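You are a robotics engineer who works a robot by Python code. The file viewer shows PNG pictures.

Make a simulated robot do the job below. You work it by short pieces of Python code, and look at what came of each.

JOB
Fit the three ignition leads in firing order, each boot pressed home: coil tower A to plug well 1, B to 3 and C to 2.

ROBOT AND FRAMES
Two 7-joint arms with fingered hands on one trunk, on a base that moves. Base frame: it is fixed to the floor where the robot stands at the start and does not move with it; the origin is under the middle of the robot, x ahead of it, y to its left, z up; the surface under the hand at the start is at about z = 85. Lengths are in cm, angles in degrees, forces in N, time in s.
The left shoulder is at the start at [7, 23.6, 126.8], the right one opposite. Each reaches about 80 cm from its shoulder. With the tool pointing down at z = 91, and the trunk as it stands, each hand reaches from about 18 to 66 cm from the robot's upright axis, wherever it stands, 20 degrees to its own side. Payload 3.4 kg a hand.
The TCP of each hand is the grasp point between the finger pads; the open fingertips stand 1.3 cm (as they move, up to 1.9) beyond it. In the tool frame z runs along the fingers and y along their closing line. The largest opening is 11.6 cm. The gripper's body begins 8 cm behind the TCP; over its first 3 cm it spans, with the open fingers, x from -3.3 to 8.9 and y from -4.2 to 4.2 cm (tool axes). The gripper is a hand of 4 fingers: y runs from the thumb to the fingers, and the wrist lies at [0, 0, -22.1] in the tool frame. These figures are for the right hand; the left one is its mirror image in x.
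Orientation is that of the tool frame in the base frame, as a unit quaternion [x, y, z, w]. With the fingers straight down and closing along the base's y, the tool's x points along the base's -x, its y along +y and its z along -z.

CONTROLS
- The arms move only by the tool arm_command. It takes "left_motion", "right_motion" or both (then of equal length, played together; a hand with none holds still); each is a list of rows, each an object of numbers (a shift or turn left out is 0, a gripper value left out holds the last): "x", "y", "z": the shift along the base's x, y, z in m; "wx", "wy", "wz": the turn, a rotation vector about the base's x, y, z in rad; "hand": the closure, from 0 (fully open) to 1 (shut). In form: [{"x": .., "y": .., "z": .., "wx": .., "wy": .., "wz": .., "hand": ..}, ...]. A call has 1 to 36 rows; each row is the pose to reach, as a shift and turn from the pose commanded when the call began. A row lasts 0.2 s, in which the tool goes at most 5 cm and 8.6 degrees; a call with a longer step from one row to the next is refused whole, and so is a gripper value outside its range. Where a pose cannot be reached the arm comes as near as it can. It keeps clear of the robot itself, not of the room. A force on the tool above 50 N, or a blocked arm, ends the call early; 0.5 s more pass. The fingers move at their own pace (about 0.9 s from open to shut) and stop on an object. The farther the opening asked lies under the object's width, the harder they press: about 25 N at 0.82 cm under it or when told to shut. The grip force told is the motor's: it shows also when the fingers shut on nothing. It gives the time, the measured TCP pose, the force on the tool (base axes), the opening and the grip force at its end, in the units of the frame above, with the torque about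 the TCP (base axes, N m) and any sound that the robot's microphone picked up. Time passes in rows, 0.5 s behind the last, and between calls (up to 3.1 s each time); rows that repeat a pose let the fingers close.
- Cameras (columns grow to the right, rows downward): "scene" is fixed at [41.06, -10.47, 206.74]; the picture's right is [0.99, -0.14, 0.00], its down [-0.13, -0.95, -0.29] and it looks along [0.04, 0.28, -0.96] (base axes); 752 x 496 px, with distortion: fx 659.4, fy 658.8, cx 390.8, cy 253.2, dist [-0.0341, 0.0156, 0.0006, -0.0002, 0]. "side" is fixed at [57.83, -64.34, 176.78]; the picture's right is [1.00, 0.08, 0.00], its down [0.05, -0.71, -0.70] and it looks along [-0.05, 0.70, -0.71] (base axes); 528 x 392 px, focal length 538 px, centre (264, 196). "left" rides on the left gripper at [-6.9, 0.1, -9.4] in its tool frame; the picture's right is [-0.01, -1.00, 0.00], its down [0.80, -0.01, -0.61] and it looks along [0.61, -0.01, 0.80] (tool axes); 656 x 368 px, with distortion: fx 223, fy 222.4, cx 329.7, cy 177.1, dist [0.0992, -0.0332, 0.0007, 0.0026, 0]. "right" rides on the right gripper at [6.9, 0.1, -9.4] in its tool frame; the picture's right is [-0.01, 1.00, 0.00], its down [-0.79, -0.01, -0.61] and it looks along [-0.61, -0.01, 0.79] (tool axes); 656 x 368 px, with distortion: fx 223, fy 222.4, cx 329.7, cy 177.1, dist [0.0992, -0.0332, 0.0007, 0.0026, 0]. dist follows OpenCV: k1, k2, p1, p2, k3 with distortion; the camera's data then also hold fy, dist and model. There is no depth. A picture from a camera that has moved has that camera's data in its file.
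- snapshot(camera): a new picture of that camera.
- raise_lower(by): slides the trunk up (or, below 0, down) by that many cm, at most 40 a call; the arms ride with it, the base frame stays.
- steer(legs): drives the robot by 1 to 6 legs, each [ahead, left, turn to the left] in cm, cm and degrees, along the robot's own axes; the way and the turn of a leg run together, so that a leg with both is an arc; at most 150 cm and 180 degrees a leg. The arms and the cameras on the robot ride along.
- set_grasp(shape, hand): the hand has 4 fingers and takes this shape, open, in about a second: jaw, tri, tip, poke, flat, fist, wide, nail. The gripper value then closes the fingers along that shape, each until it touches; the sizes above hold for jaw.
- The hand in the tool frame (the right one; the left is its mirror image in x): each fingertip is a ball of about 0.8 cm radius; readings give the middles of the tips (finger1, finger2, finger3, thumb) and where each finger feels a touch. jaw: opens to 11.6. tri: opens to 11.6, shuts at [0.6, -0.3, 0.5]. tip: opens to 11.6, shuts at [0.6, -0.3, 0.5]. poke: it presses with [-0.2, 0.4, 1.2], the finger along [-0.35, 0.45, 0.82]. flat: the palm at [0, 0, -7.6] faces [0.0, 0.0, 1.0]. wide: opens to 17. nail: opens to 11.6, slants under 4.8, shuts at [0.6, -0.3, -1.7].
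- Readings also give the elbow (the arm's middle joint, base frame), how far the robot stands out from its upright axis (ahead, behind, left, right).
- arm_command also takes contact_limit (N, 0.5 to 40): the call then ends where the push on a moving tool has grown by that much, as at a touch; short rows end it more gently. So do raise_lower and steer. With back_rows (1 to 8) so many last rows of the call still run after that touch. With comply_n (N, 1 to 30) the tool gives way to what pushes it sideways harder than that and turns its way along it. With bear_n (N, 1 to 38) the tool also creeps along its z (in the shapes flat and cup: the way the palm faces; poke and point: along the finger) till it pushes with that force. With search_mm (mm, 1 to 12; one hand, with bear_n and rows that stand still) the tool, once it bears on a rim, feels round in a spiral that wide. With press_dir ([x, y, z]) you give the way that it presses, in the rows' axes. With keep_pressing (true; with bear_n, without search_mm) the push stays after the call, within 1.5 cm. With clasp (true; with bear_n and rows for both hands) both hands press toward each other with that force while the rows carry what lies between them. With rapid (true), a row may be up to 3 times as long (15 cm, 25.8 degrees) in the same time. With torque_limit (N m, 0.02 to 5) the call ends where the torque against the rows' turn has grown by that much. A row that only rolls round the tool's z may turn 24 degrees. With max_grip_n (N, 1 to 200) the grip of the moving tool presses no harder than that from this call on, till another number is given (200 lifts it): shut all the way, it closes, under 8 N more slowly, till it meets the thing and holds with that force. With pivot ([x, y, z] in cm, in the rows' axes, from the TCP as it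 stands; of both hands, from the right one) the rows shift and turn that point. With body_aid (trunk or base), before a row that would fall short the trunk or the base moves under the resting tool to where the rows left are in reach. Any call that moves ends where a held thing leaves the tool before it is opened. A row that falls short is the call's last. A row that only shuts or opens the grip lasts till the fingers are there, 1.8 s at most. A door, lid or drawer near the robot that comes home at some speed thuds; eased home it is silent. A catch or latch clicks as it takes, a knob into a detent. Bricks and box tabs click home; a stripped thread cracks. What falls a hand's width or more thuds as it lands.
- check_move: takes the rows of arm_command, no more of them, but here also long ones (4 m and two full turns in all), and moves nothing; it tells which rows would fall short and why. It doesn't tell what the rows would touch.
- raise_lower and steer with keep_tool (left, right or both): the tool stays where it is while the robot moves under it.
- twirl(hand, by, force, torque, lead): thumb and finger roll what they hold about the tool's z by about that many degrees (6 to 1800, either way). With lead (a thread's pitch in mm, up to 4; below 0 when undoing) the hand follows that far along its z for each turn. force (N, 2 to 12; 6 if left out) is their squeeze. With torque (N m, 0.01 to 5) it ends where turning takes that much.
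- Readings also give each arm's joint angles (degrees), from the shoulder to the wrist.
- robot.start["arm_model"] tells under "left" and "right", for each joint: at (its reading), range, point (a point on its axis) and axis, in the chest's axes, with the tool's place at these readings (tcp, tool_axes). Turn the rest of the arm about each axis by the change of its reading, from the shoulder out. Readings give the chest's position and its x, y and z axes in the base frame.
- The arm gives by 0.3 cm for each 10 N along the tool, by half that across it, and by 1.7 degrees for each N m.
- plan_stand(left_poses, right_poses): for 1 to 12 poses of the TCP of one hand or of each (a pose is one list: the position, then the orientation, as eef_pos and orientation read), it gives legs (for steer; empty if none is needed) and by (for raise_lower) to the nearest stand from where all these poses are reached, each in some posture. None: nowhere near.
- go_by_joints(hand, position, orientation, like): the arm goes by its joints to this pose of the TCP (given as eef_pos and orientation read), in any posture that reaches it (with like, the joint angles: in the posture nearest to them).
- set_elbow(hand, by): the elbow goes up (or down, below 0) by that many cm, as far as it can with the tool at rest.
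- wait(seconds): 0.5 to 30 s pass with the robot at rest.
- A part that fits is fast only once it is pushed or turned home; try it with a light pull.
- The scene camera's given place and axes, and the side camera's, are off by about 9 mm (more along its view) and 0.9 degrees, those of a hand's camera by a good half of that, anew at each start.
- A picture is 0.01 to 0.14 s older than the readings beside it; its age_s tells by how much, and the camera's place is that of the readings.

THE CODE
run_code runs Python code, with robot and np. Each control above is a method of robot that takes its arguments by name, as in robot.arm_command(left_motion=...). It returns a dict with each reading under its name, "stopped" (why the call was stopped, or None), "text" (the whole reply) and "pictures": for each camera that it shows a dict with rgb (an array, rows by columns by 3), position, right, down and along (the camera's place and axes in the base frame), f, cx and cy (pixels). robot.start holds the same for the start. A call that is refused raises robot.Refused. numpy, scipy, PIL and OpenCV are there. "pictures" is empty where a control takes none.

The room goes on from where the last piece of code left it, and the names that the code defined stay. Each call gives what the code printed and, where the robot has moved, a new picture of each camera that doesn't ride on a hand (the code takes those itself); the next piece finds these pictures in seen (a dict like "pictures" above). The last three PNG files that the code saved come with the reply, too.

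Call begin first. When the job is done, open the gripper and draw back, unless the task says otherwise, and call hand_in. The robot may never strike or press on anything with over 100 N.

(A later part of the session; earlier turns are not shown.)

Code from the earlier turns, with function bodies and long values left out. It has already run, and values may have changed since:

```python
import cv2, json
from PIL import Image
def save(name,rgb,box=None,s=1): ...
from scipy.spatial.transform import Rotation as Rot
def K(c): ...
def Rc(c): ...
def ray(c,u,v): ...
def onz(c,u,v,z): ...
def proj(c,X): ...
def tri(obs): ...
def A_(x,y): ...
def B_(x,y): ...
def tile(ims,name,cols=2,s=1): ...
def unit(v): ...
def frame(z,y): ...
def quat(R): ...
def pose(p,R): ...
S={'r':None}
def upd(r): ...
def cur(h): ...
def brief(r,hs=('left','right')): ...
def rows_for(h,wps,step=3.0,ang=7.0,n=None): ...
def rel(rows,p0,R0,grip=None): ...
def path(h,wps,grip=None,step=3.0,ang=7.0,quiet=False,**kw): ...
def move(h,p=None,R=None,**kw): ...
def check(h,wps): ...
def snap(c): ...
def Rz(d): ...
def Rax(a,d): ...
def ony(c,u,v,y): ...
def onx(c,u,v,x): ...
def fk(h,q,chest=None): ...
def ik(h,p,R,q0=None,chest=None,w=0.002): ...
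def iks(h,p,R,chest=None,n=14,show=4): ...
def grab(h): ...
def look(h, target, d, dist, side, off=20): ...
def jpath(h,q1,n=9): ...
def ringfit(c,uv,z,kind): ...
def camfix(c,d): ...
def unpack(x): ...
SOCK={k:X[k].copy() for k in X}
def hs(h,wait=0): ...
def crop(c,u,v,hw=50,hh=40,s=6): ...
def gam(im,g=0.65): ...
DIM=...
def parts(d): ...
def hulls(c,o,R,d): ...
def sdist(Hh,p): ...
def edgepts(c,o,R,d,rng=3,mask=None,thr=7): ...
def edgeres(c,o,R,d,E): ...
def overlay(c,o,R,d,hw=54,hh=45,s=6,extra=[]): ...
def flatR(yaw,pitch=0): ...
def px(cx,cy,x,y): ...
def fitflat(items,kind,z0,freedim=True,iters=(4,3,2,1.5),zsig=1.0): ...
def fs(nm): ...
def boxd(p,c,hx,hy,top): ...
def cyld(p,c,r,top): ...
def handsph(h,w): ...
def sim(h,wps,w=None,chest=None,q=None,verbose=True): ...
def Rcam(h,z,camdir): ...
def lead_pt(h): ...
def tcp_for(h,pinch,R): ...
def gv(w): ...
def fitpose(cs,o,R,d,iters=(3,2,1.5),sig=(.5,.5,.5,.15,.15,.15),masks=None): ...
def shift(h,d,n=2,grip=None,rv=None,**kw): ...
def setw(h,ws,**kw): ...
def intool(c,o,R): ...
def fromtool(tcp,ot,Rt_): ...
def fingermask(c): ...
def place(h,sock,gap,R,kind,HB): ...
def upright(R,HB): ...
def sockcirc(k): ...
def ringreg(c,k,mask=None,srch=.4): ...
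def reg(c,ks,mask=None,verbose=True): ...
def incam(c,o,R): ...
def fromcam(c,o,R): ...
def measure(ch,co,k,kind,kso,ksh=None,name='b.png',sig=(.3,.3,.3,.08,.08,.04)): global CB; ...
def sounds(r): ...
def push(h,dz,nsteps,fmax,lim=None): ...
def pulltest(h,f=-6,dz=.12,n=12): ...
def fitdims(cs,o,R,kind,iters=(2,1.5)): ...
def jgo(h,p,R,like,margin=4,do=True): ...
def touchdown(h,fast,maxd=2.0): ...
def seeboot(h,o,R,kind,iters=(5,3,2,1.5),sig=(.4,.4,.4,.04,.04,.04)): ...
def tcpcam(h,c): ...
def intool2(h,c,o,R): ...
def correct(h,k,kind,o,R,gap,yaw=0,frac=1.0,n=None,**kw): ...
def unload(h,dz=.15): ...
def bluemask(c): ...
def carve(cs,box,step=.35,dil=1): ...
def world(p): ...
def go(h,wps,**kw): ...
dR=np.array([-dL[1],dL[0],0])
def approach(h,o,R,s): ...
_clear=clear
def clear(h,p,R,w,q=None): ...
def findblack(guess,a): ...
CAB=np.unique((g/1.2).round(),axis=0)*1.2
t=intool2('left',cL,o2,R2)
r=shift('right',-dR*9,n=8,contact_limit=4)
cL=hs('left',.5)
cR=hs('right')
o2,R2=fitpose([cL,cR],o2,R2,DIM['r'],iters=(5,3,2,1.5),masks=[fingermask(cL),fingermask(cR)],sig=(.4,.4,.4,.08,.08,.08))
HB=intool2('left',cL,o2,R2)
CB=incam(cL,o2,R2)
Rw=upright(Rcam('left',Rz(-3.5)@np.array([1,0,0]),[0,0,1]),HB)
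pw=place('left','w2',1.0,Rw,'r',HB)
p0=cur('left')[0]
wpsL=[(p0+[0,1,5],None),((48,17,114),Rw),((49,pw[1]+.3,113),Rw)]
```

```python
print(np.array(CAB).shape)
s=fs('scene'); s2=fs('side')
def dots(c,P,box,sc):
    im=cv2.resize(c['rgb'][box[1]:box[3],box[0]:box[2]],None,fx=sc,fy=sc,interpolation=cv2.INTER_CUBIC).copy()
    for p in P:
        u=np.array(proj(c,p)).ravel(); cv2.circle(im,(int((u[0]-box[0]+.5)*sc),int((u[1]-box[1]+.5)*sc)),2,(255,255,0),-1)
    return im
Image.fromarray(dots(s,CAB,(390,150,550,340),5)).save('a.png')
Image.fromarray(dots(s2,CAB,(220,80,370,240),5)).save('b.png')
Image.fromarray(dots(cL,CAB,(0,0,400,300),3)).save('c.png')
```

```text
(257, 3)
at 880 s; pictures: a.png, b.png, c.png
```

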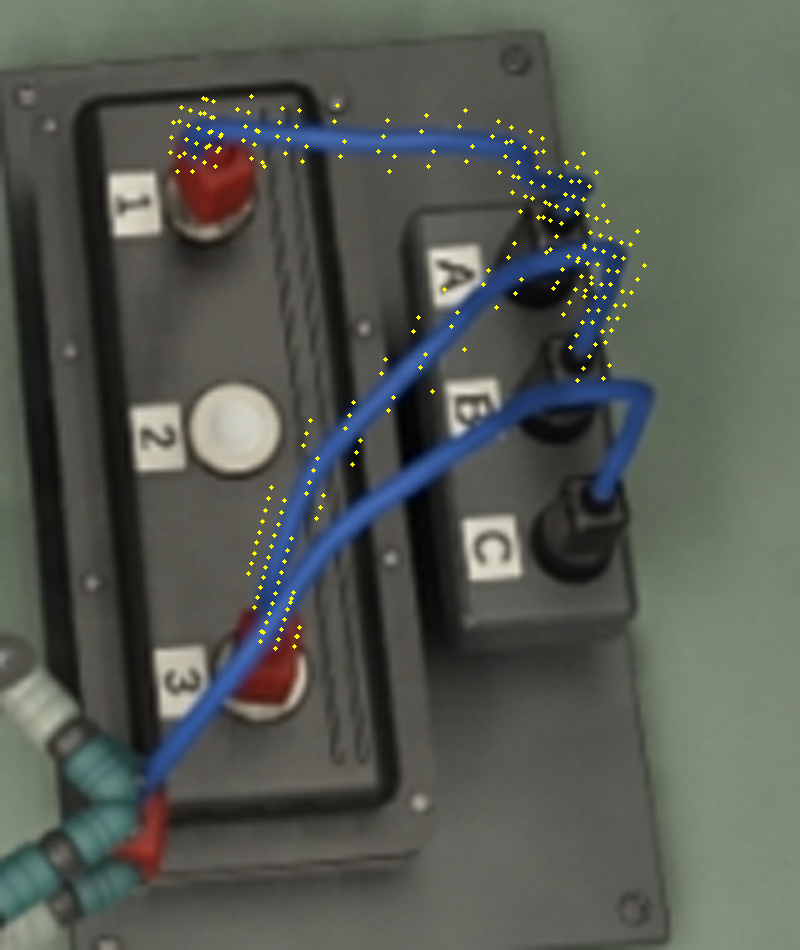

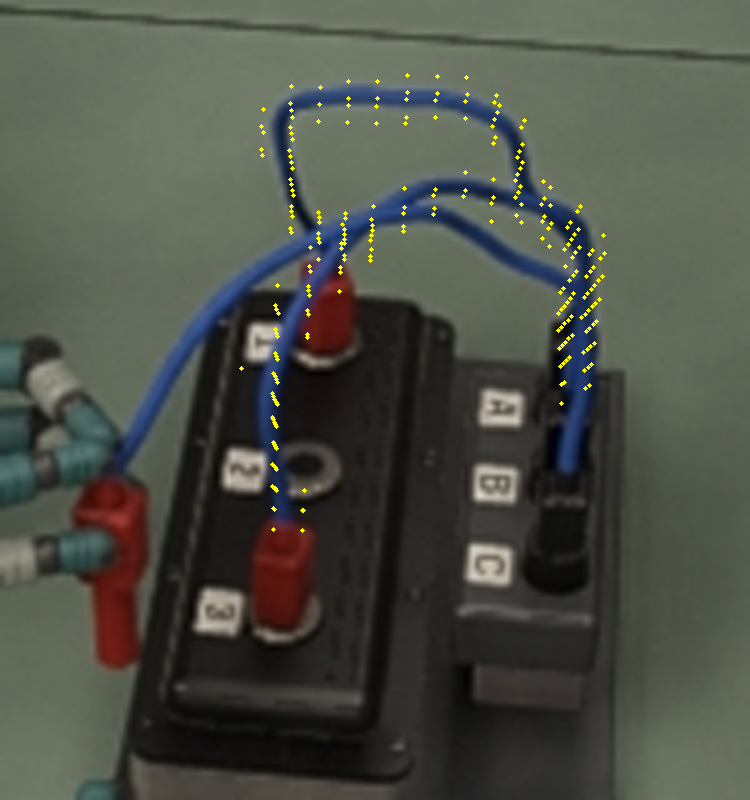

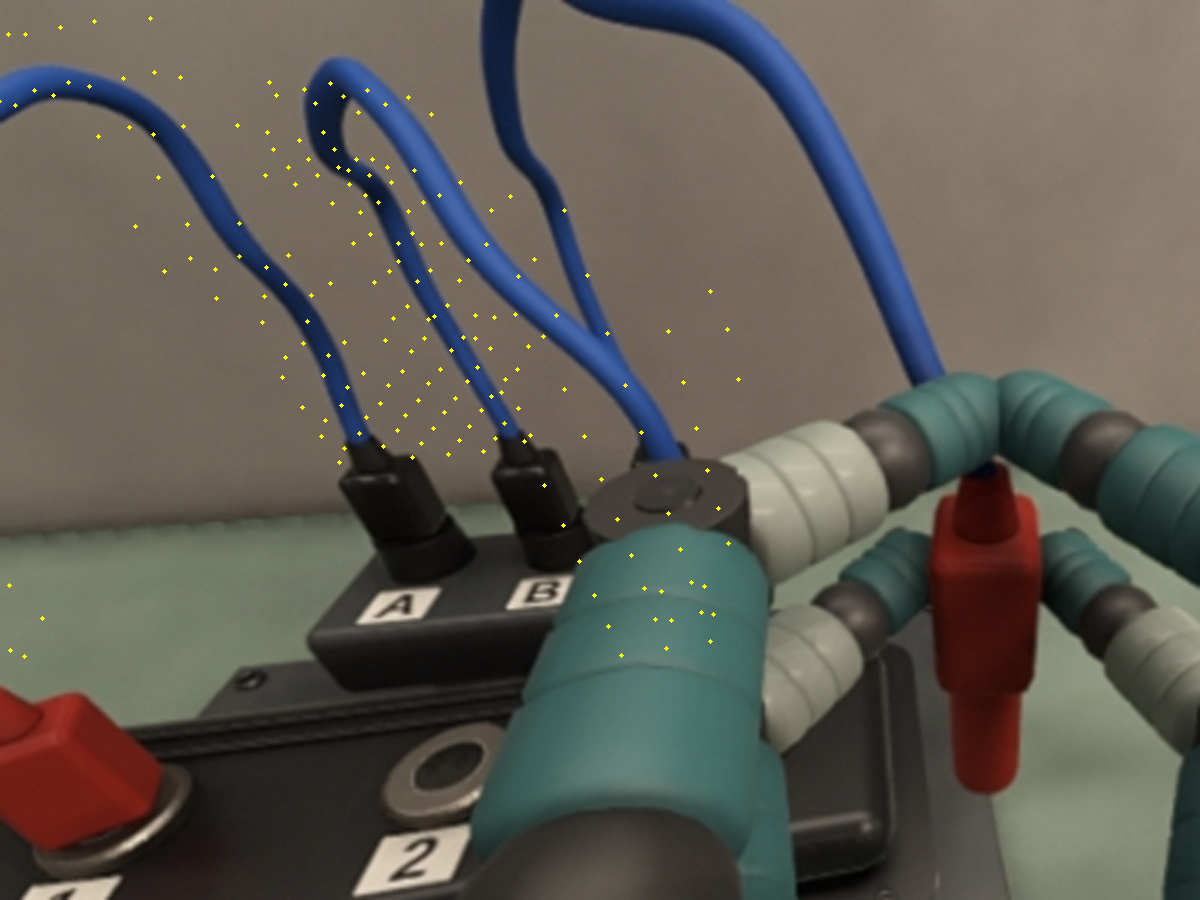

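```python
trS=np.array([(262,620),(283,550),(313,470),(360,410),(425,355),(490,290),(550,258),(610,250)])/5+[390,150]-.5
trL=np.array([(720,560),(675,460),(625,385),(555,315),(490,260),(430,180),(390,110),(340,68),(318,110),(340,160)])/3-.5
from scipy.interpolate import interp1d
dl=interp1d(np.arange(len(trL)),trL,axis=0)(np.linspace(0,len(trL)-1,300))
arch=[]
for u in trS:
    zs=np.arange(99,118,.1); P=np.array([onz(s,u[0],u[1],z) for z in zs]); U=np.array([np.array(proj(cL,p)).ravel() for p in P])
    d=np.linalg.norm(U[:,None]-dl[None],axis=2).min(1); i=d.argmin(); print(P[i].round(1),d[i].round(1), np.array(proj(s2,P[i])).ravel().round(0)); arch.append(P[i])
arch=np.array(arch)
Image.fromarray(dots(s2,arch,(220,80,370,240),5)).save('b.png')
Image.fromarray(dots(cR,arch,(230,0,400,230),4)).save('c.png')
```

```text
[ 53.5  14.8 105.4] 0.3 [272. 167.]
[ 54.1  16.1 108.8] 0.5 [275. 150.]
[ 55.1  17.8 111.1] 0.4 [281. 136.]
[ 56.5  18.9 113. ] 0.4 [288. 125.]
[ 58.7  20.2 113.3] 0.3 [300. 119.]
[ 61.2  22.4 112.2] 3.8 [313. 118.]
[ 63.3  23.2 112. ] 1.9 [323. 116.]
[ 65.   23.  112.7] 0.4 [332. 114.]
at 880 s; pictures: b.png, c.png
```

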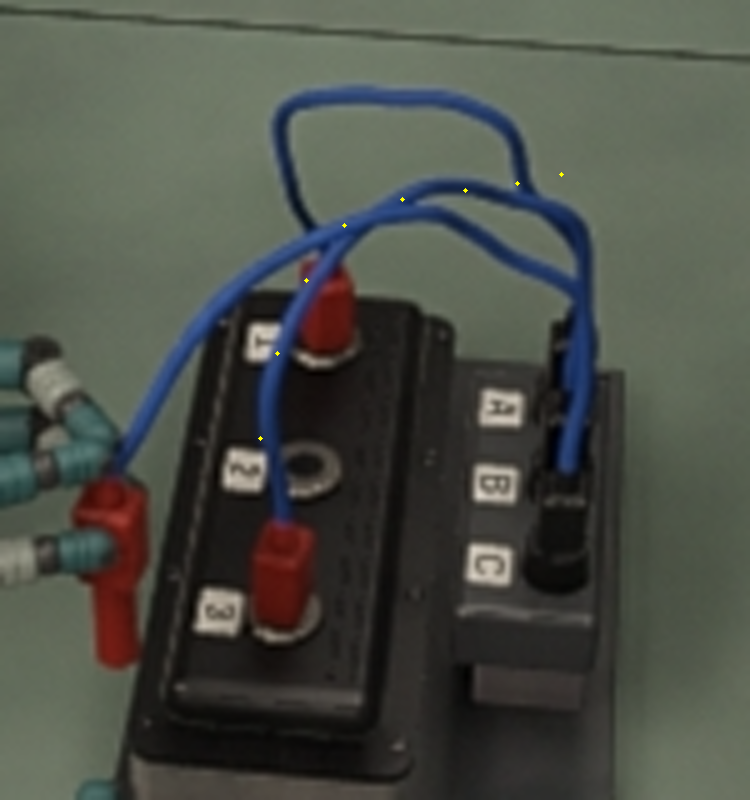

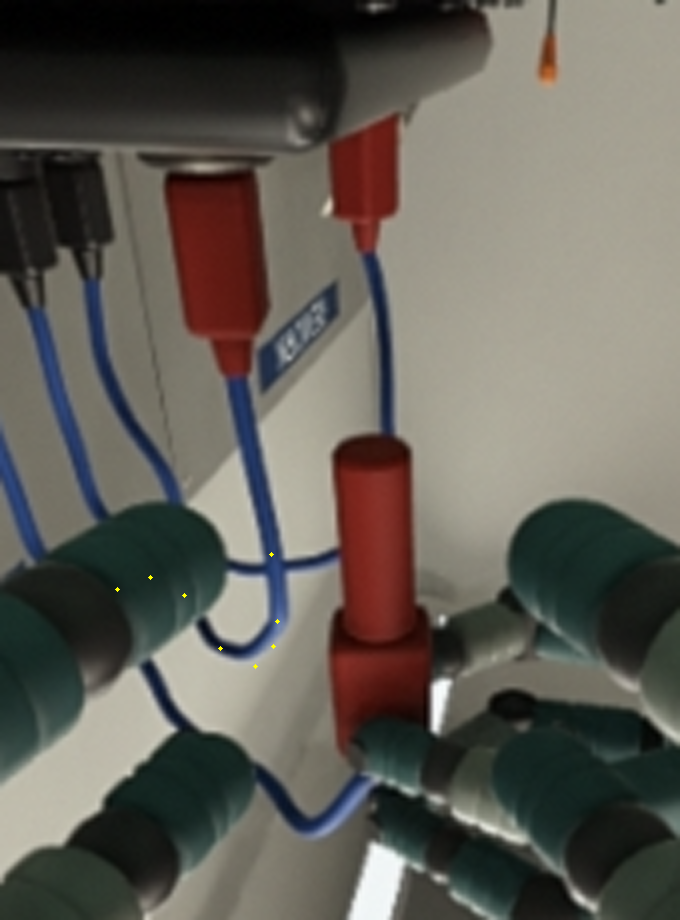

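```python
def dens(P,st=.5):
    P=np.array(P,float); out=[]
    for a_,b_ in zip(P[:-1],P[1:]):
        n=max(1,int(np.linalg.norm(b_-a_)/st)); out+=[a_+(b_-a_)*i/n for i in range(n)]
    return np.array(out+[P[-1]])
CAB0=CAB.copy()
b3=dens([[54.5,15.8,100],[54,15.5,105],[54.3,16.3,108.6],[55.2,17.8,110.8],[56.6,19.2,112.2],[58.7,20.6,112.8],[61.2,22.4,112.2],[63.4,23.4,111.5],[65.6,24,110.5],[66.3,24,101]])
CAB=np.r_[CAB0[CAB0[:,1]>26.5],b3]
wpsL=[(p0+[0,1,5],None),((48,17,114),Rw),((49,pw[1]+.3,113),Rw)]
sim('left',wpsL+[((pw[0]-1,pw[1],109),Rw),(pw,Rw),(pw-[0,0,5.7],Rw)])
go('left',wpsL,step=1.5,ang=4)
s=fs('scene'); s2=fs('side'); save('a.png',s['rgb'],(370,150,550,340),5); save('b.png',s2['rgb'],(200,50,380,240),5)
cL=hs('left',.5); save('c.png',cL['rgb'],None,2); print(S['r']['left_mean force'])
```

```text
[ 47.5   9.7 113. ] q [ 29.  19. -74. 119. 130.  69. -16.] err 0.0 clear (7.19, 'cable', 'link')
   [ 48.  17. 114.] q [ 26.  24. -69. 126. 130.  77. -19.] err 0.0 clear (5.58, 'cable', 'tip')
   [ 49.   24.9 113. ] q [ 23.  42. -64. 133. 134.  70. -11.] err 0.0 clear (3.0, 'cable', 'tip')
   [ 53.7  24.6 109. ] q [ 25.  38. -64. 119. 133.  63.  -5.] err 0.0 clear (-0.15, 'cable', 'link')
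   [ 54.7  24.6 104.7] q [ 24.  36. -66. 110. 126.  60.   3.] err 0.0 clear (0.2, 'cable', 'knuckle')
   [54.7 24.6 99. ] q [ 23.  33. -69.  99. 118.  58.  13.] err 0.0 clear (1.37, 'cover', 'knuckle')
t 885.2 stopped: None base [-0.12, 15.08, 0.1] chest z 129.91
  left [49.02, 24.99, 112.81] z [ 1.   -0.07 -0.01] y [0.07 1.   0.  ] F [-0.1, 0.0, -0.1] w 1.09 g 21.6 q [22.2, 42.3, -63.3, 132.7, 133.5, 69.6, -11.4] el [16.44, 55.08, 109.91]
  >> left_touch: [-, [1.89, 1.13, 0.51], [1.9, -1.17, 0.46], -]
[-0.36, 0.04, -0.23]
at 886 s; pictures: scene, side, a.png, b.png, c.png
```

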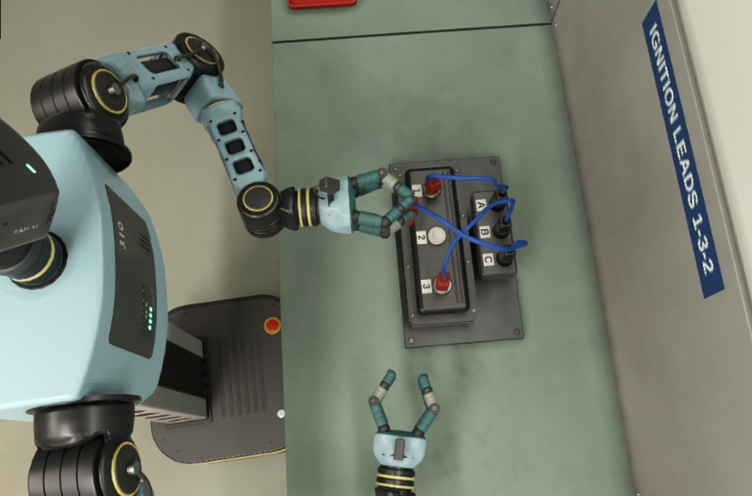

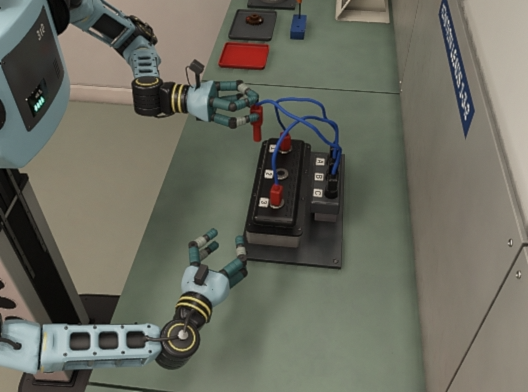

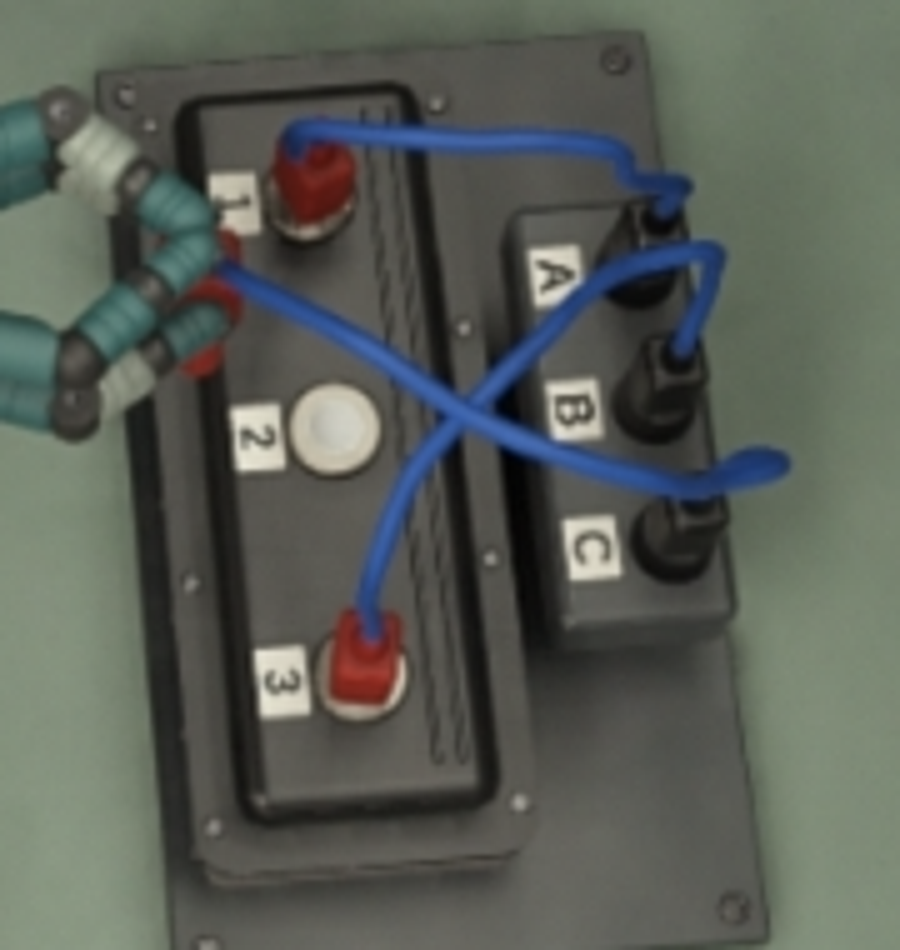

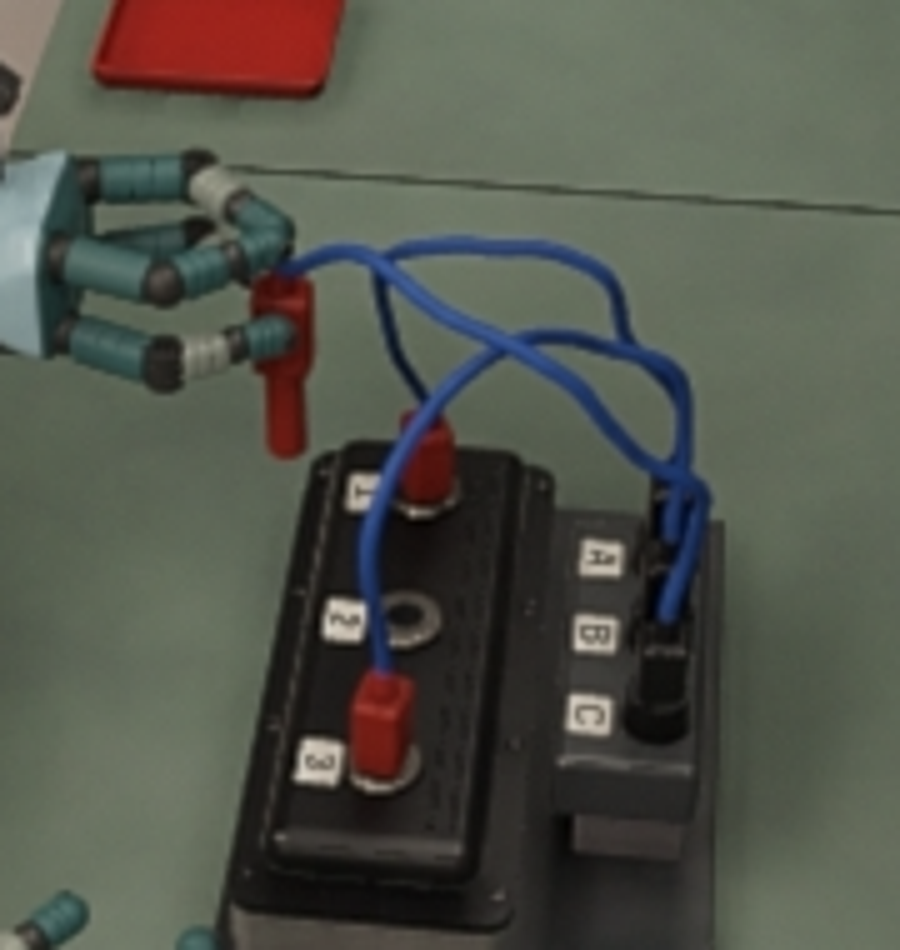

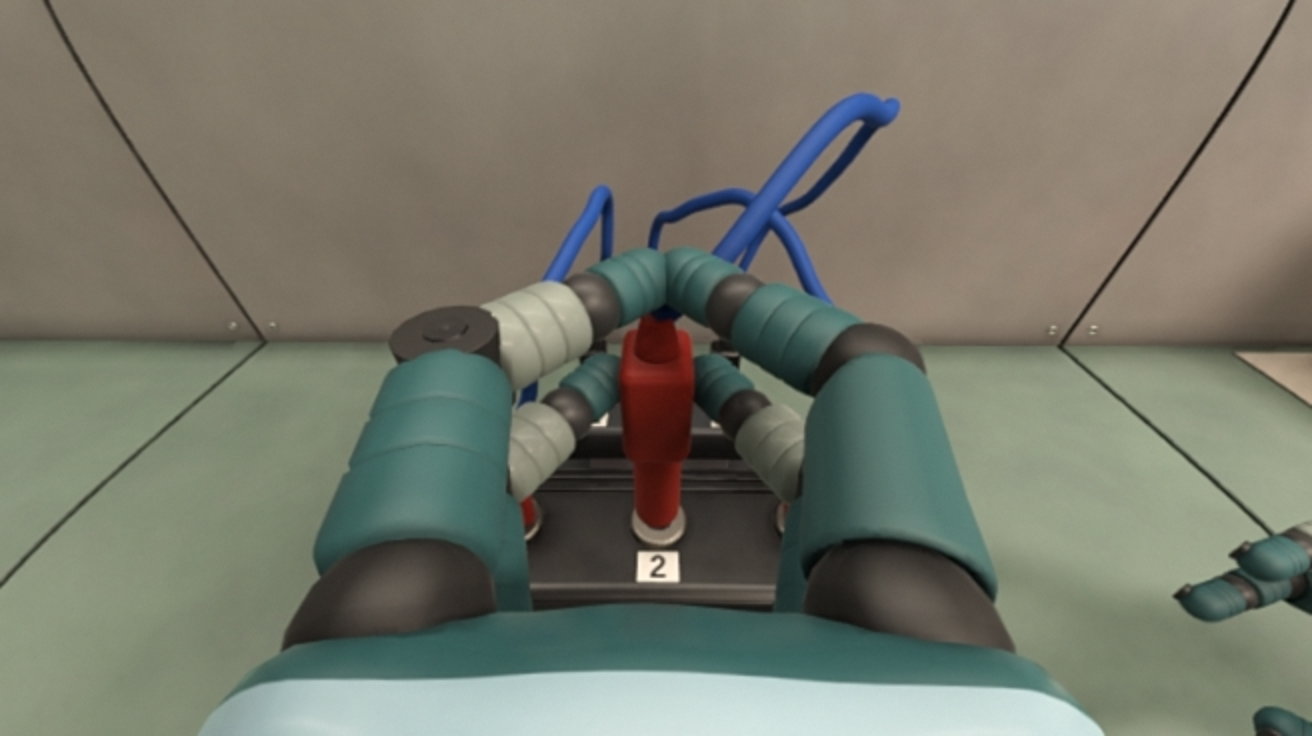

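```python
trSide=np.array([(428,405),(400,365),(385,320),(378,280),(392,250),(440,243),(540,246),(590,262)])/5+[200,50]-.5
trSc=np.array([(305,155),(292,150),(292,135),(315,130),(400,140),(500,143),(600,145),(625,160)])/5+[370,150]-.5
dl=interp1d(np.arange(len(trSc)),trSc,axis=0)(np.linspace(0,len(trSc)-1,300))
a1=[]
for u in trSide:
    zs=np.arange(99,118,.1); P=np.array([onz(s2,u[0],u[1],z) for z in zs]); U=np.array([np.array(proj(s,p)).ravel() for p in P])
    d=np.linalg.norm(U[:,None]-dl[None],axis=2).min(1); i=d.argmin(); print(P[i].round(1),d[i].round(1)); a1.append(P[i])
CAB=np.r_[CAB0[(CAB0[:,1]>26.5)&(CAB0[:,0]>60)],b3,dens(a1)]
for yaw in (-3.5,0,3,6):
    Rw=upright(Rcam('left',Rz(yaw)@np.array([1,0,0]),[0,0,1]),HB); pw=place('left','w2',1.0,Rw,'r',HB); print(yaw)
    sim('left',[((49,24.4,105.5),Rw),(pw+[0,0,.5],Rw),(pw-[0,0,5.7],Rw)])
```

```text
[55.6 34.2 99.4] 0.1
[ 54.4  32.7 102.8] 0.0
[ 53.7  30.8 106.7] 0.1
[ 53.5  29.  110.1] 0.1
[ 54.1  28.9 111.7] 0.2
[ 56.1  27.8 112.9] 0.2
[ 60.1  26.8 113.6] 0.1
[ 62.2  26.8 112.9] 0.1
-3.5
   [ 49.   24.4 105.5] q [ 19.  39. -68. 120. 122.  66.   0.] err 0.0 clear (4.52, 'cable', 'tip')
   [ 54.7  24.6 105.2] q [ 25.  36. -66. 111. 127.  60.   2.] err 0.0 clear (0.49, 'cable', 'knuckle')
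   [54.7 24.6 99. ] q [ 23.  33. -69.  99. 118.  58.  13.] err 0.0 clear (1.37, 'cover', 'knuckle')
0
   [ 49.   24.4 105.5] q [ 19.  36. -68. 119. 122.  70.  -1.] err 0.0 clear (4.56, 'cable', 'tip')
   [ 54.7  24.6 105.2] q [ 24.  33. -66. 109. 126.  64.   0.] err 0.0 clear (0.83, 'cable', 'knuckle')
   [54.7 24.6 99. ] q [ 23.  30. -69.  98. 118.  62.  11.] err 0.0 clear (1.37, 'cover', 'knuckle')
3
   [ 49.   24.4 105.5] q [ 19.  34. -69. 118. 121.  73.  -2.] err 0.0 clear (4.59, 'cable', 'tip')
   [ 54.7  24.6 105.2] q [ 24.  31. -66. 108. 126.  67.  -1.] err 0.0 clear (1.12, 'cable', 'knuckle')
   [54.7 24.6 99. ] q [ 23.  28. -69.  97. 118.  65.  10.] err 0.0 clear (1.37, 'cover', 'knuckle')
6
   [ 49.   24.4 105.5] q [ 19.  31. -69. 116. 120.  77.  -3.] err 0.0 clear (4.63, 'cable', 'tip')
   [ 54.7  24.6 105.2] q [ 24.  28. -65. 107. 125.  70.  -2.] err 0.0 clear (1.4, 'cable', 'knuckle')
   [54.7 24.6 99. ] q [ 23.  26. -69.  95. 118.  68.   9.] err 0.0 clear (1.37, 'cover', 'knuckle')
at 886 s; pictures: none, as the robot has not moved
```

```python
Rw=upright(Rcam('left',Rz(2)@np.array([1,0,0]),[0,0,1]),HB); pw=place('left','w2',1.3,Rw,'r',HB)
go('left',[((49,24.4,105.8),Rw),(pw,Rw)],step=1.2,ang=3,margin=.5)
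for az,dist,el,side,off in [(-114,27,.25,[0,0,-1],15),(-114,25,.25,[0,0,-1],10),(-114,27,.25,[0,0,-1],22)]:
    d=[np.cos(np.radians(az)),np.sin(np.radians(az)),el]
    p,Ro=look('right',SOCK['w2']+[0,0,2],d,dist,side,off); print(az,dist,off); sim('right',[((45,0,103),None),(p,Ro)])
```

```text
t 891.2 stopped: None base [-0.12, 15.08, 0.1] chest z 129.82
  left [54.76, 24.61, 105.03] z [ 1.    0.03 -0.01] y [-0.03  1.   -0.  ] F [-0.9, 0.2, -0.6] w 1.1 g 21.0 q [24.2, 31.8, -66.0, 109.1, 125.3, 66.6, 0.1] el [17.84, 50.76, 107.93]
  >> left_touch: [-, [1.96, 1.1, 0.51], [1.88, -1.1, 0.53], -]
-114 27 15
   [ 45.   0. 103.] q [  8.  54. -32.  93. -27.  55. -20.] err 0.0 clear (7.99, 'table', 'cam')
   [ 49.1  11.3 104.8] q [ 41.  52. -60. 112. -97.  32.  63.] err 0.0 clear (3.45, 'cable', 'tip')
-114 25 10
   [ 45.   0. 103.] q [  8.  54. -32.  93. -27.  55. -20.] err 0.0 clear (7.99, 'table', 'cam')
   [ 49.8  12.9 105.3] q [ 42.  50. -62. 109. -93.  27.  59.] err 0.0 clear (2.0, 'cable', 'tip')
-114 27 22
   [ 45.   0. 103.] q [  8.  54. -32.  93. -27.  55. -20.] err 0.0 clear (7.99, 'table', 'cam')
   [ 49.1  11.4 103.4] q [  43.   49.  -60.  111. -104.   40.   70.] err 0.0 clear (3.04, 'cable', 'tip')
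at 891 s; pictures: scene, side
```

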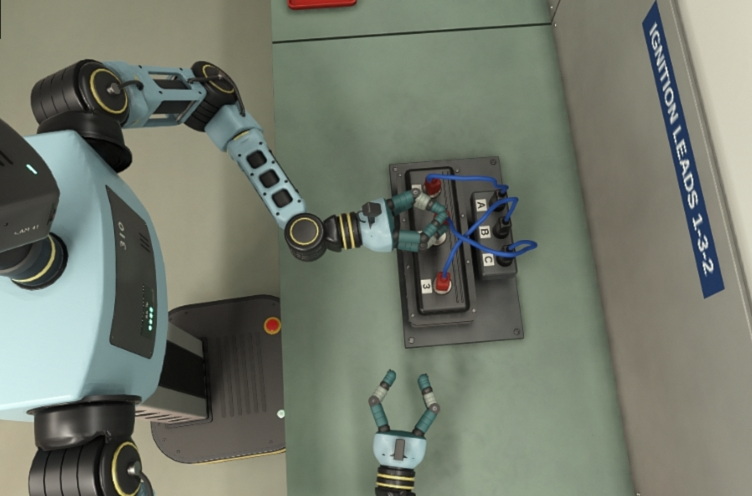

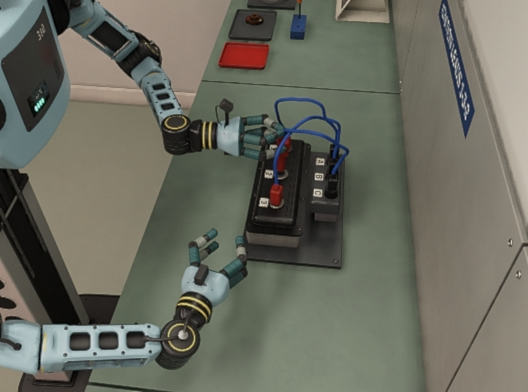

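```python
d=[np.cos(np.radians(-114)),np.sin(np.radians(-114)),.25]
p,Ro=look('right',SOCK['w2']+[0,0,2],d,26,[0,0,-1],15)
go('right',[((45,0,103),None),(p,Ro)],step=2,ang=5)
cL=hs('left',.5); cR=hs('right')
save('a.png',cR['rgb'],None,2); save('c.png',cL['rgb'],None,2)
o,R,cs=measure(cL,cR,'w2','r',['w2'])
```

```text
t 895.8 stopped: None base [-0.12, 15.08, 0.1] chest z 130.01
  right [49.38, 12.18, 104.52] z [ 0.36  0.8  -0.48] y [-0.91  0.41 -0.  ] F [-0.1, 0.8, -1.1] w 3.56 g 0.0 q [58.7, 54.5, -80.7, 111.6, -93.0, 21.4, 67.2] el [23.05, -29.56, 120.83]
  >> left_touch: [-, [1.91, 1.07, 0.46], [1.86, -1.09, 0.45], -]
  reg [('w2', array([ 0.13, -0.12]), np.float64(3.15))]
  reg [('w2', array([-0.39, -0.55]), np.float64(2.33))]
tip-socket [-0.16 -0.05  1.38] axis [-0.06 -0.01 -1.  ] front gap 5.82
at 896 s; pictures: scene, side, a.png, c.png, b.png
```

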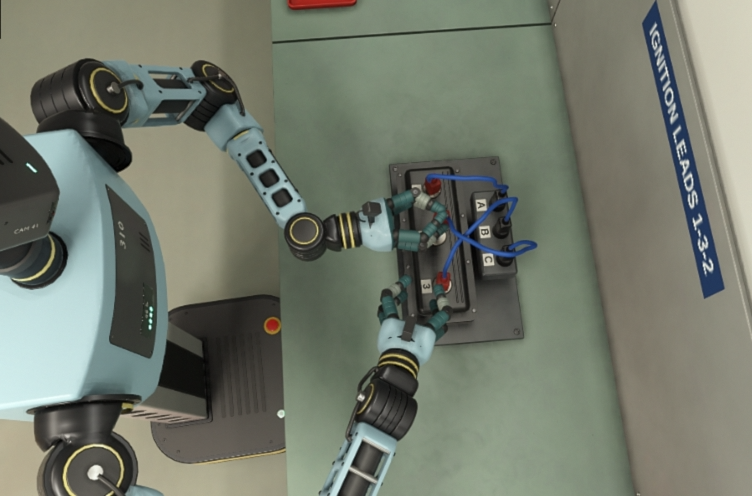

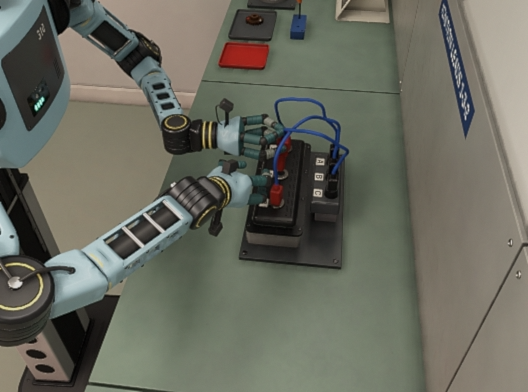

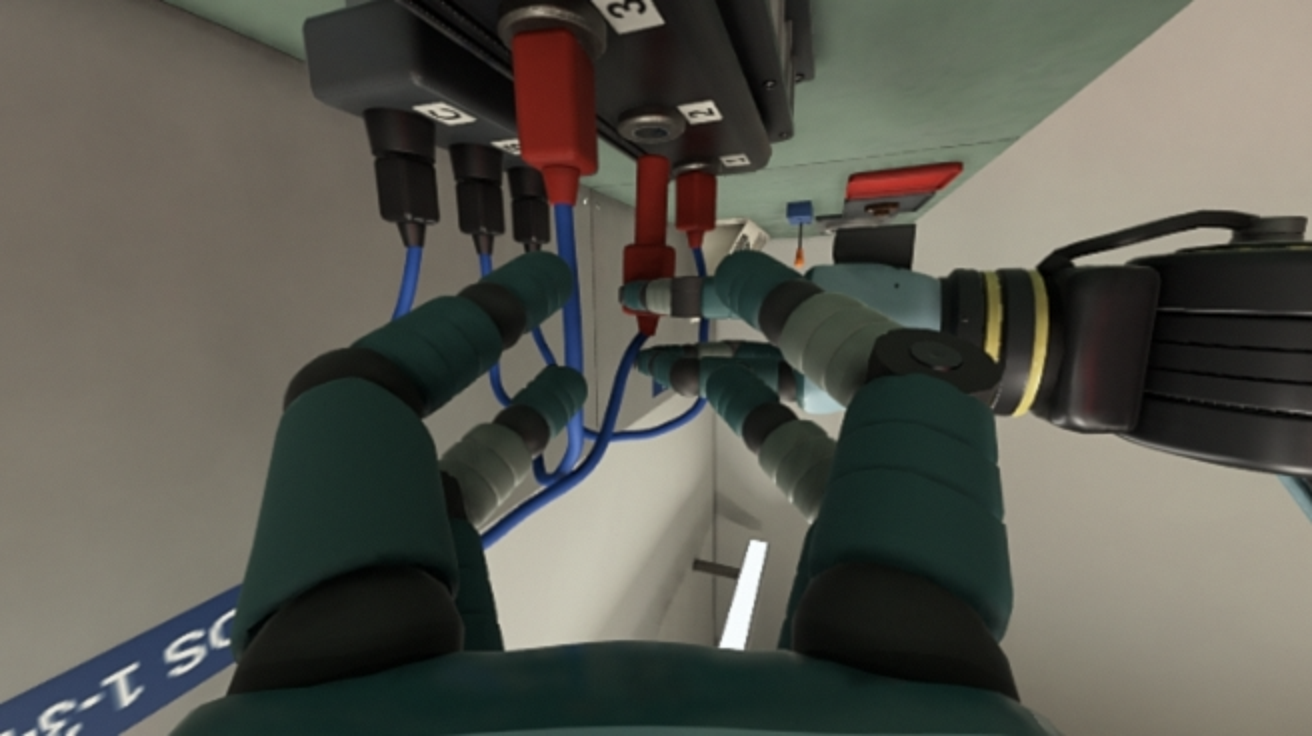

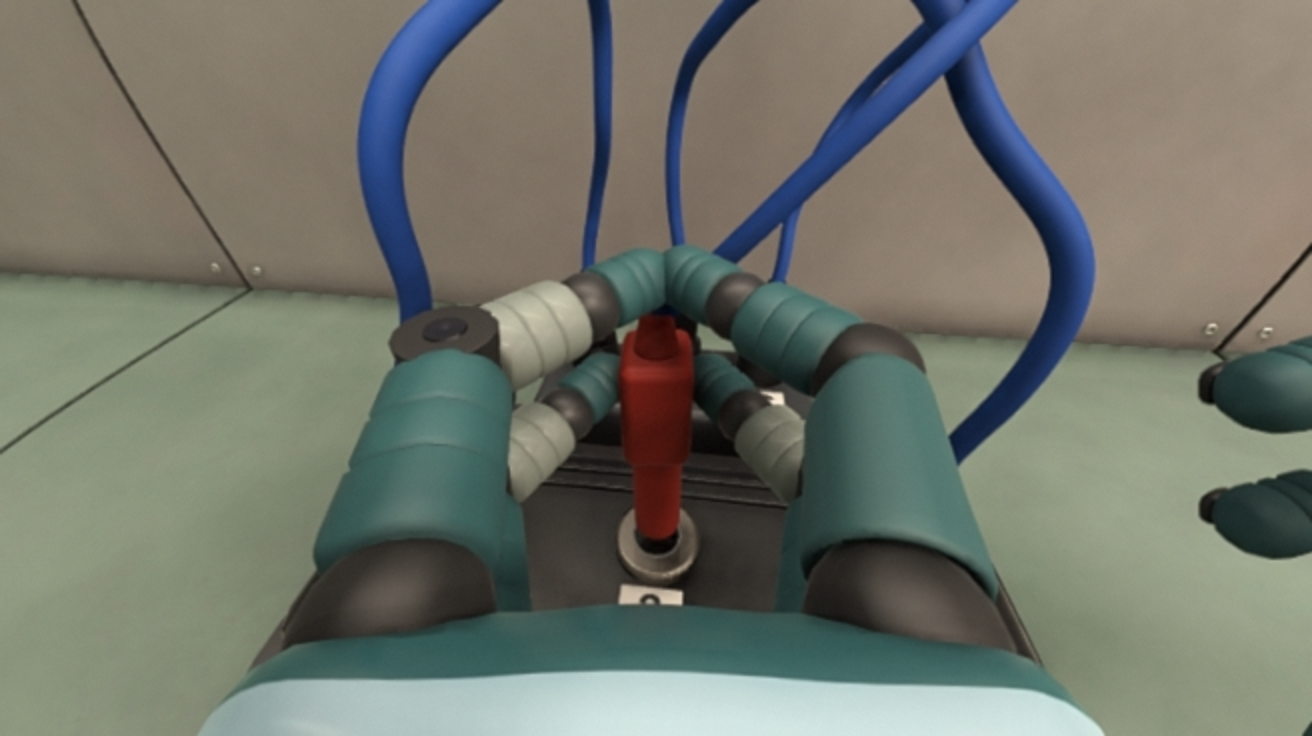

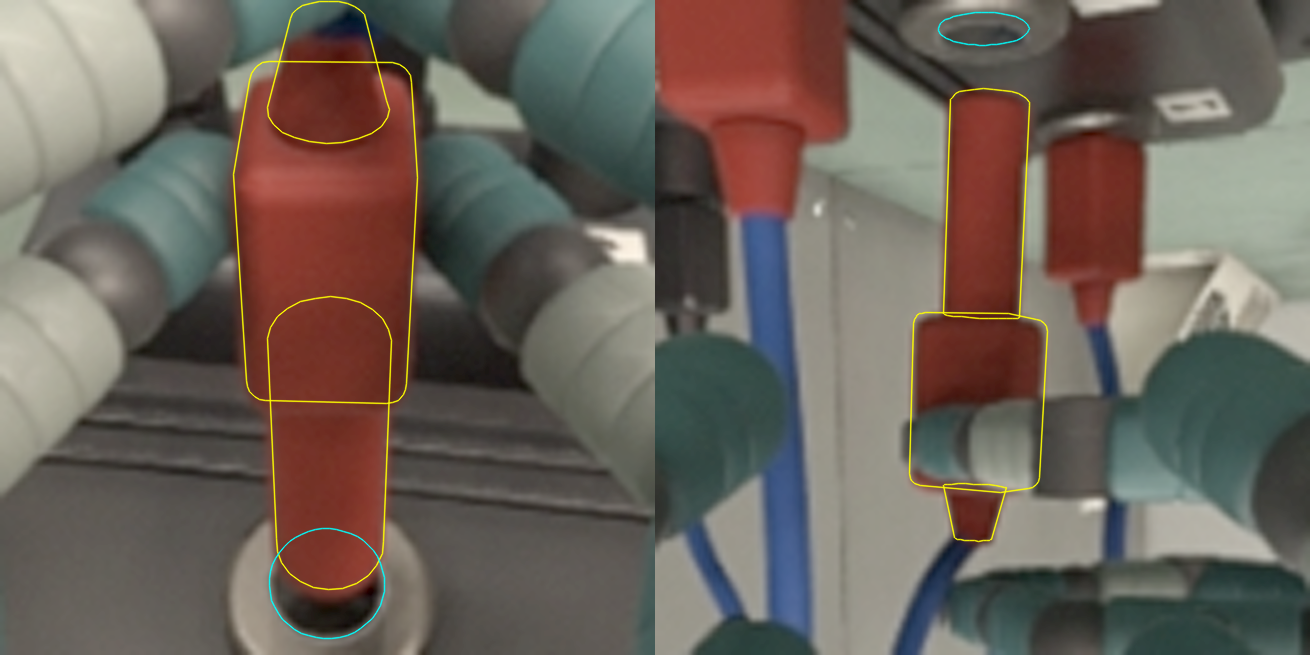

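```python
def refit(cs,o,R):
    global CB
    o,R=fitpose(cs,o,R,DIM['r'],iters=(5,3,2,1.5),masks=[fingermask(c) for c in cs],sig=(.3,.3,.3,.08,.08,.04))
    CB=incam(cs[0],o,R); print('tip-socket',o+R[:,2]*4.45-SOCK['w2'],'axis',R[:,2]); return o,R
o,R=refit(cs,o,R)
r=correct('left','w2','r',o,R,.5,frac=.9); brief(r,['left'])
cL=hs('left',.5); cR=hs('right')
o,R,cs=measure(cL,cR,'w2','r',['w2'])
o,R=refit(cs,o,R)
tile([overlay(c,o,R,DIM['r'],75,75,5,extra=sockcirc('w2')) for c in cs],'b.png')
```

```text
tip-socket [-0.16 -0.05  1.39] axis [-0.06 -0.   -1.  ]
shift [-0.35  0.03 -0.91] rot [ 0.13 -3.29  0.  ]
t 899.3 stopped: None base [-0.12, 15.08, 0.1] chest z 130.01
  left [54.38, 24.7, 104.11] z [1.   0.04 0.04] y [-0.04  1.   -0.  ] F [-0.7, -0.1, 0.2] w 1.09 g 20.7 q [23.2, 31.3, -67.4, 105.9, 119.1, 66.4, 5.0] el [17.5, 50.72, 107.61]
  >> left_touch: [-, [1.91, 1.09, 0.49], [1.92, -1.06, 0.45], -]
  reg [('w2', array([0.06, 0.09]), np.float64(3.07))]
  reg [('w2', array([-0.4, -0.6]), np.float64(2.41))]
tip-socket [-0.02 -0.02  0.24] axis [-0.01  0.01 -1.  ] front gap 4.69
tip-socket [-0.07 -0.05 -0.02] axis [-0.02  0.   -1.  ]
at 900 s; pictures: scene, side, b.png
```

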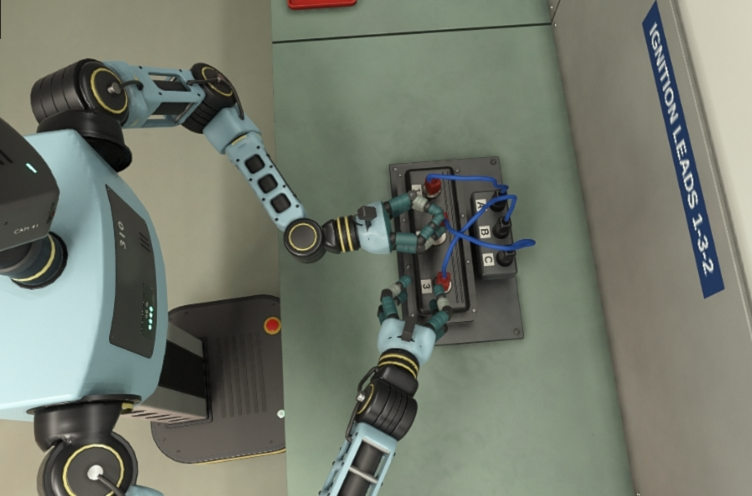

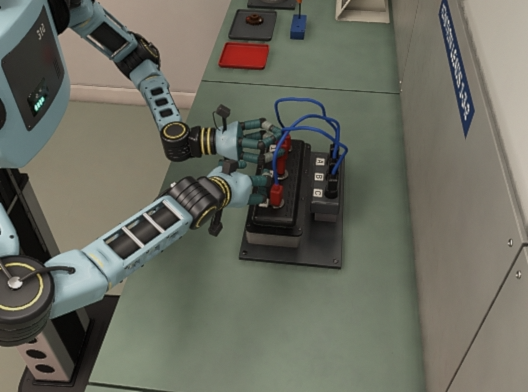

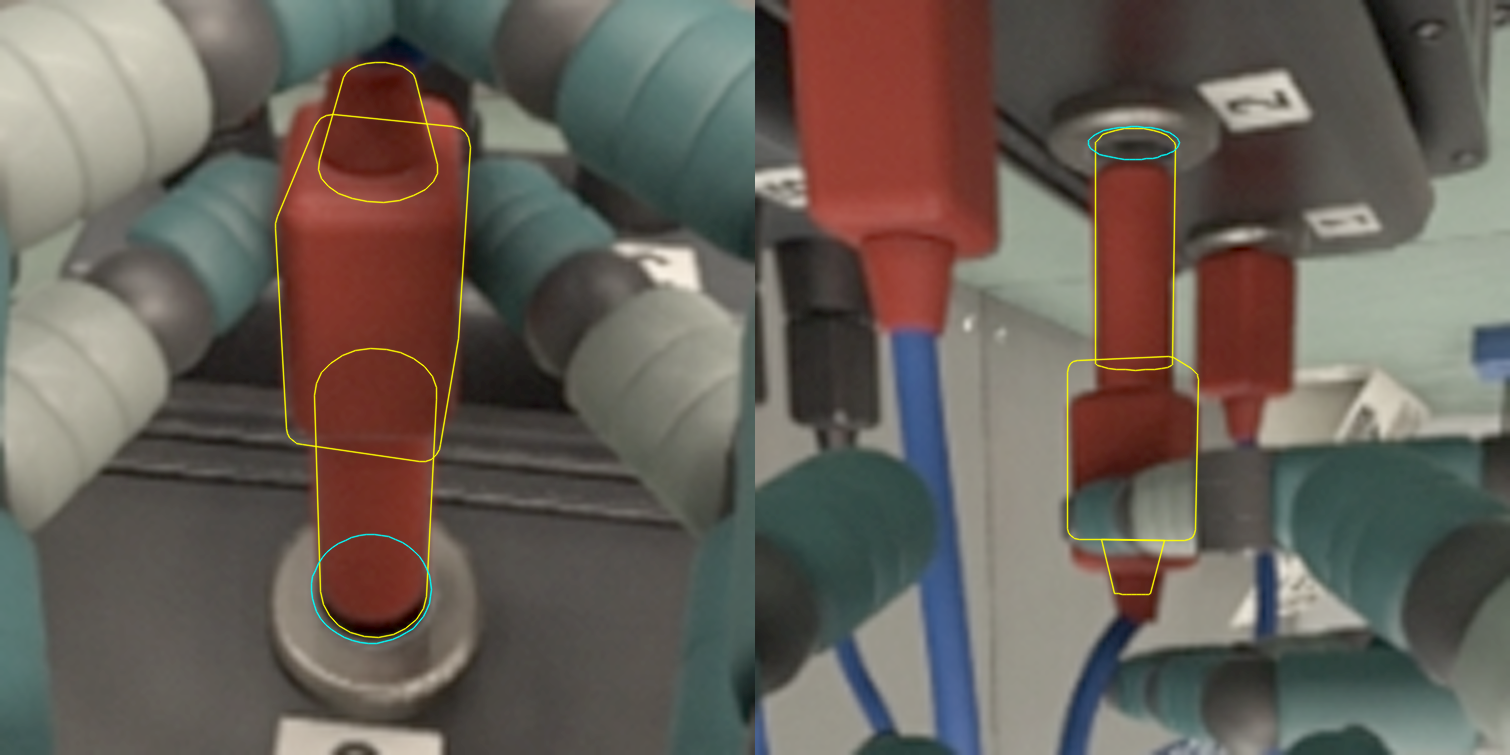

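```python
Rt=cur('left')[1]; R0=Rt@HB[1]; 
ax=np.cross(R0[:,2],R[:,2]); R0=Rot.from_rotvec(ax).as_matrix()@R0
o,R=fitpose(cs,o+[0,0,.6],R0,DIM['r'],iters=(3,2,1.5),masks=[fingermask(c) for c in cs],sig=(.3,.3,.3,.05,.05,.01)); CB=incam(cs[0],o,R)
e=o+R[:,2]*4.45-SOCK['w2']; print('tip-socket',e,'axis',R[:,2])
tile([overlay(c,o,R,DIM['r'],75,75,5,extra=sockcirc('w2')) for c in cs],'b.png')
```

```text
tip-socket [-0.03 -0.03  0.55] axis [-0.01 -0.   -1.  ]
at 900 s; pictures: b.png
```

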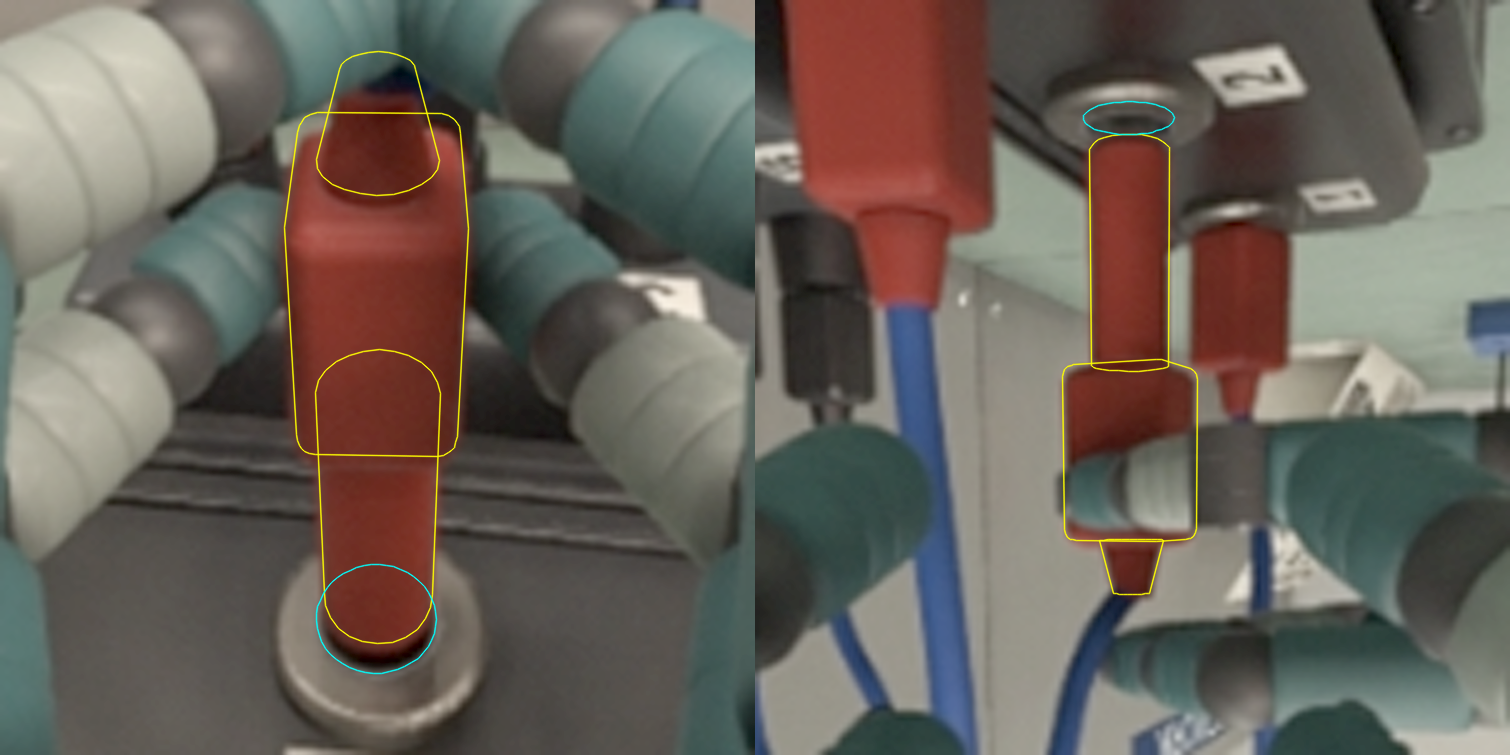

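```python
shift('left',[.06,.02,0],n=2)
r=push('left',.5,9,8,lim=8)
cL=hs('left',.5); cR=hs('right')
tile([cv2.resize(cL['rgb'][130:310,240:420],None,fx=4,fy=4,interpolation=cv2.INTER_CUBIC),cv2.resize(cR['rgb'][10:190,240:420][::-1,::-1],None,fx=4,fy=4,interpolation=cv2.INTER_CUBIC)],'b.png')
```

```text
0.5 [54.29, 24.82, 103.6] [-0.61  0.11  0.05] [0.01, -0.03, -0.04] 1.1 21.7  []
1.0 [54.18, 24.74, 103.29] [-0.68 -0.4   0.2 ] [-0.08, -0.04, 0.0] 1.09 21.7  []
1.5 [54.33, 24.72, 102.59] [-0.4  -0.22  0.02] [-0.03, -0.05, 0.0] 1.09 21.5  []
2.0 [54.45, 24.69, 102.21] [-0.29  0.15  0.14] [-0.05, -0.03, -0.02] 1.09 21.2  []
2.5 [54.46, 24.75, 101.92] [-0.96  0.03  5.44] [-0.03, -0.12, -0.03] 1.09 21.8  []
3.0 [54.3, 24.58, 101.46] [-0.48 -0.13  4.83] [-0.06, -0.1, -0.03] 1.09 21.2  []
3.5 [54.41, 24.67, 101.15] [-0.55  0.17 11.55] [-0.01, -0.1, -0.04] 1.09 21.2  []
at 912 s; pictures: scene, side, b.png
```

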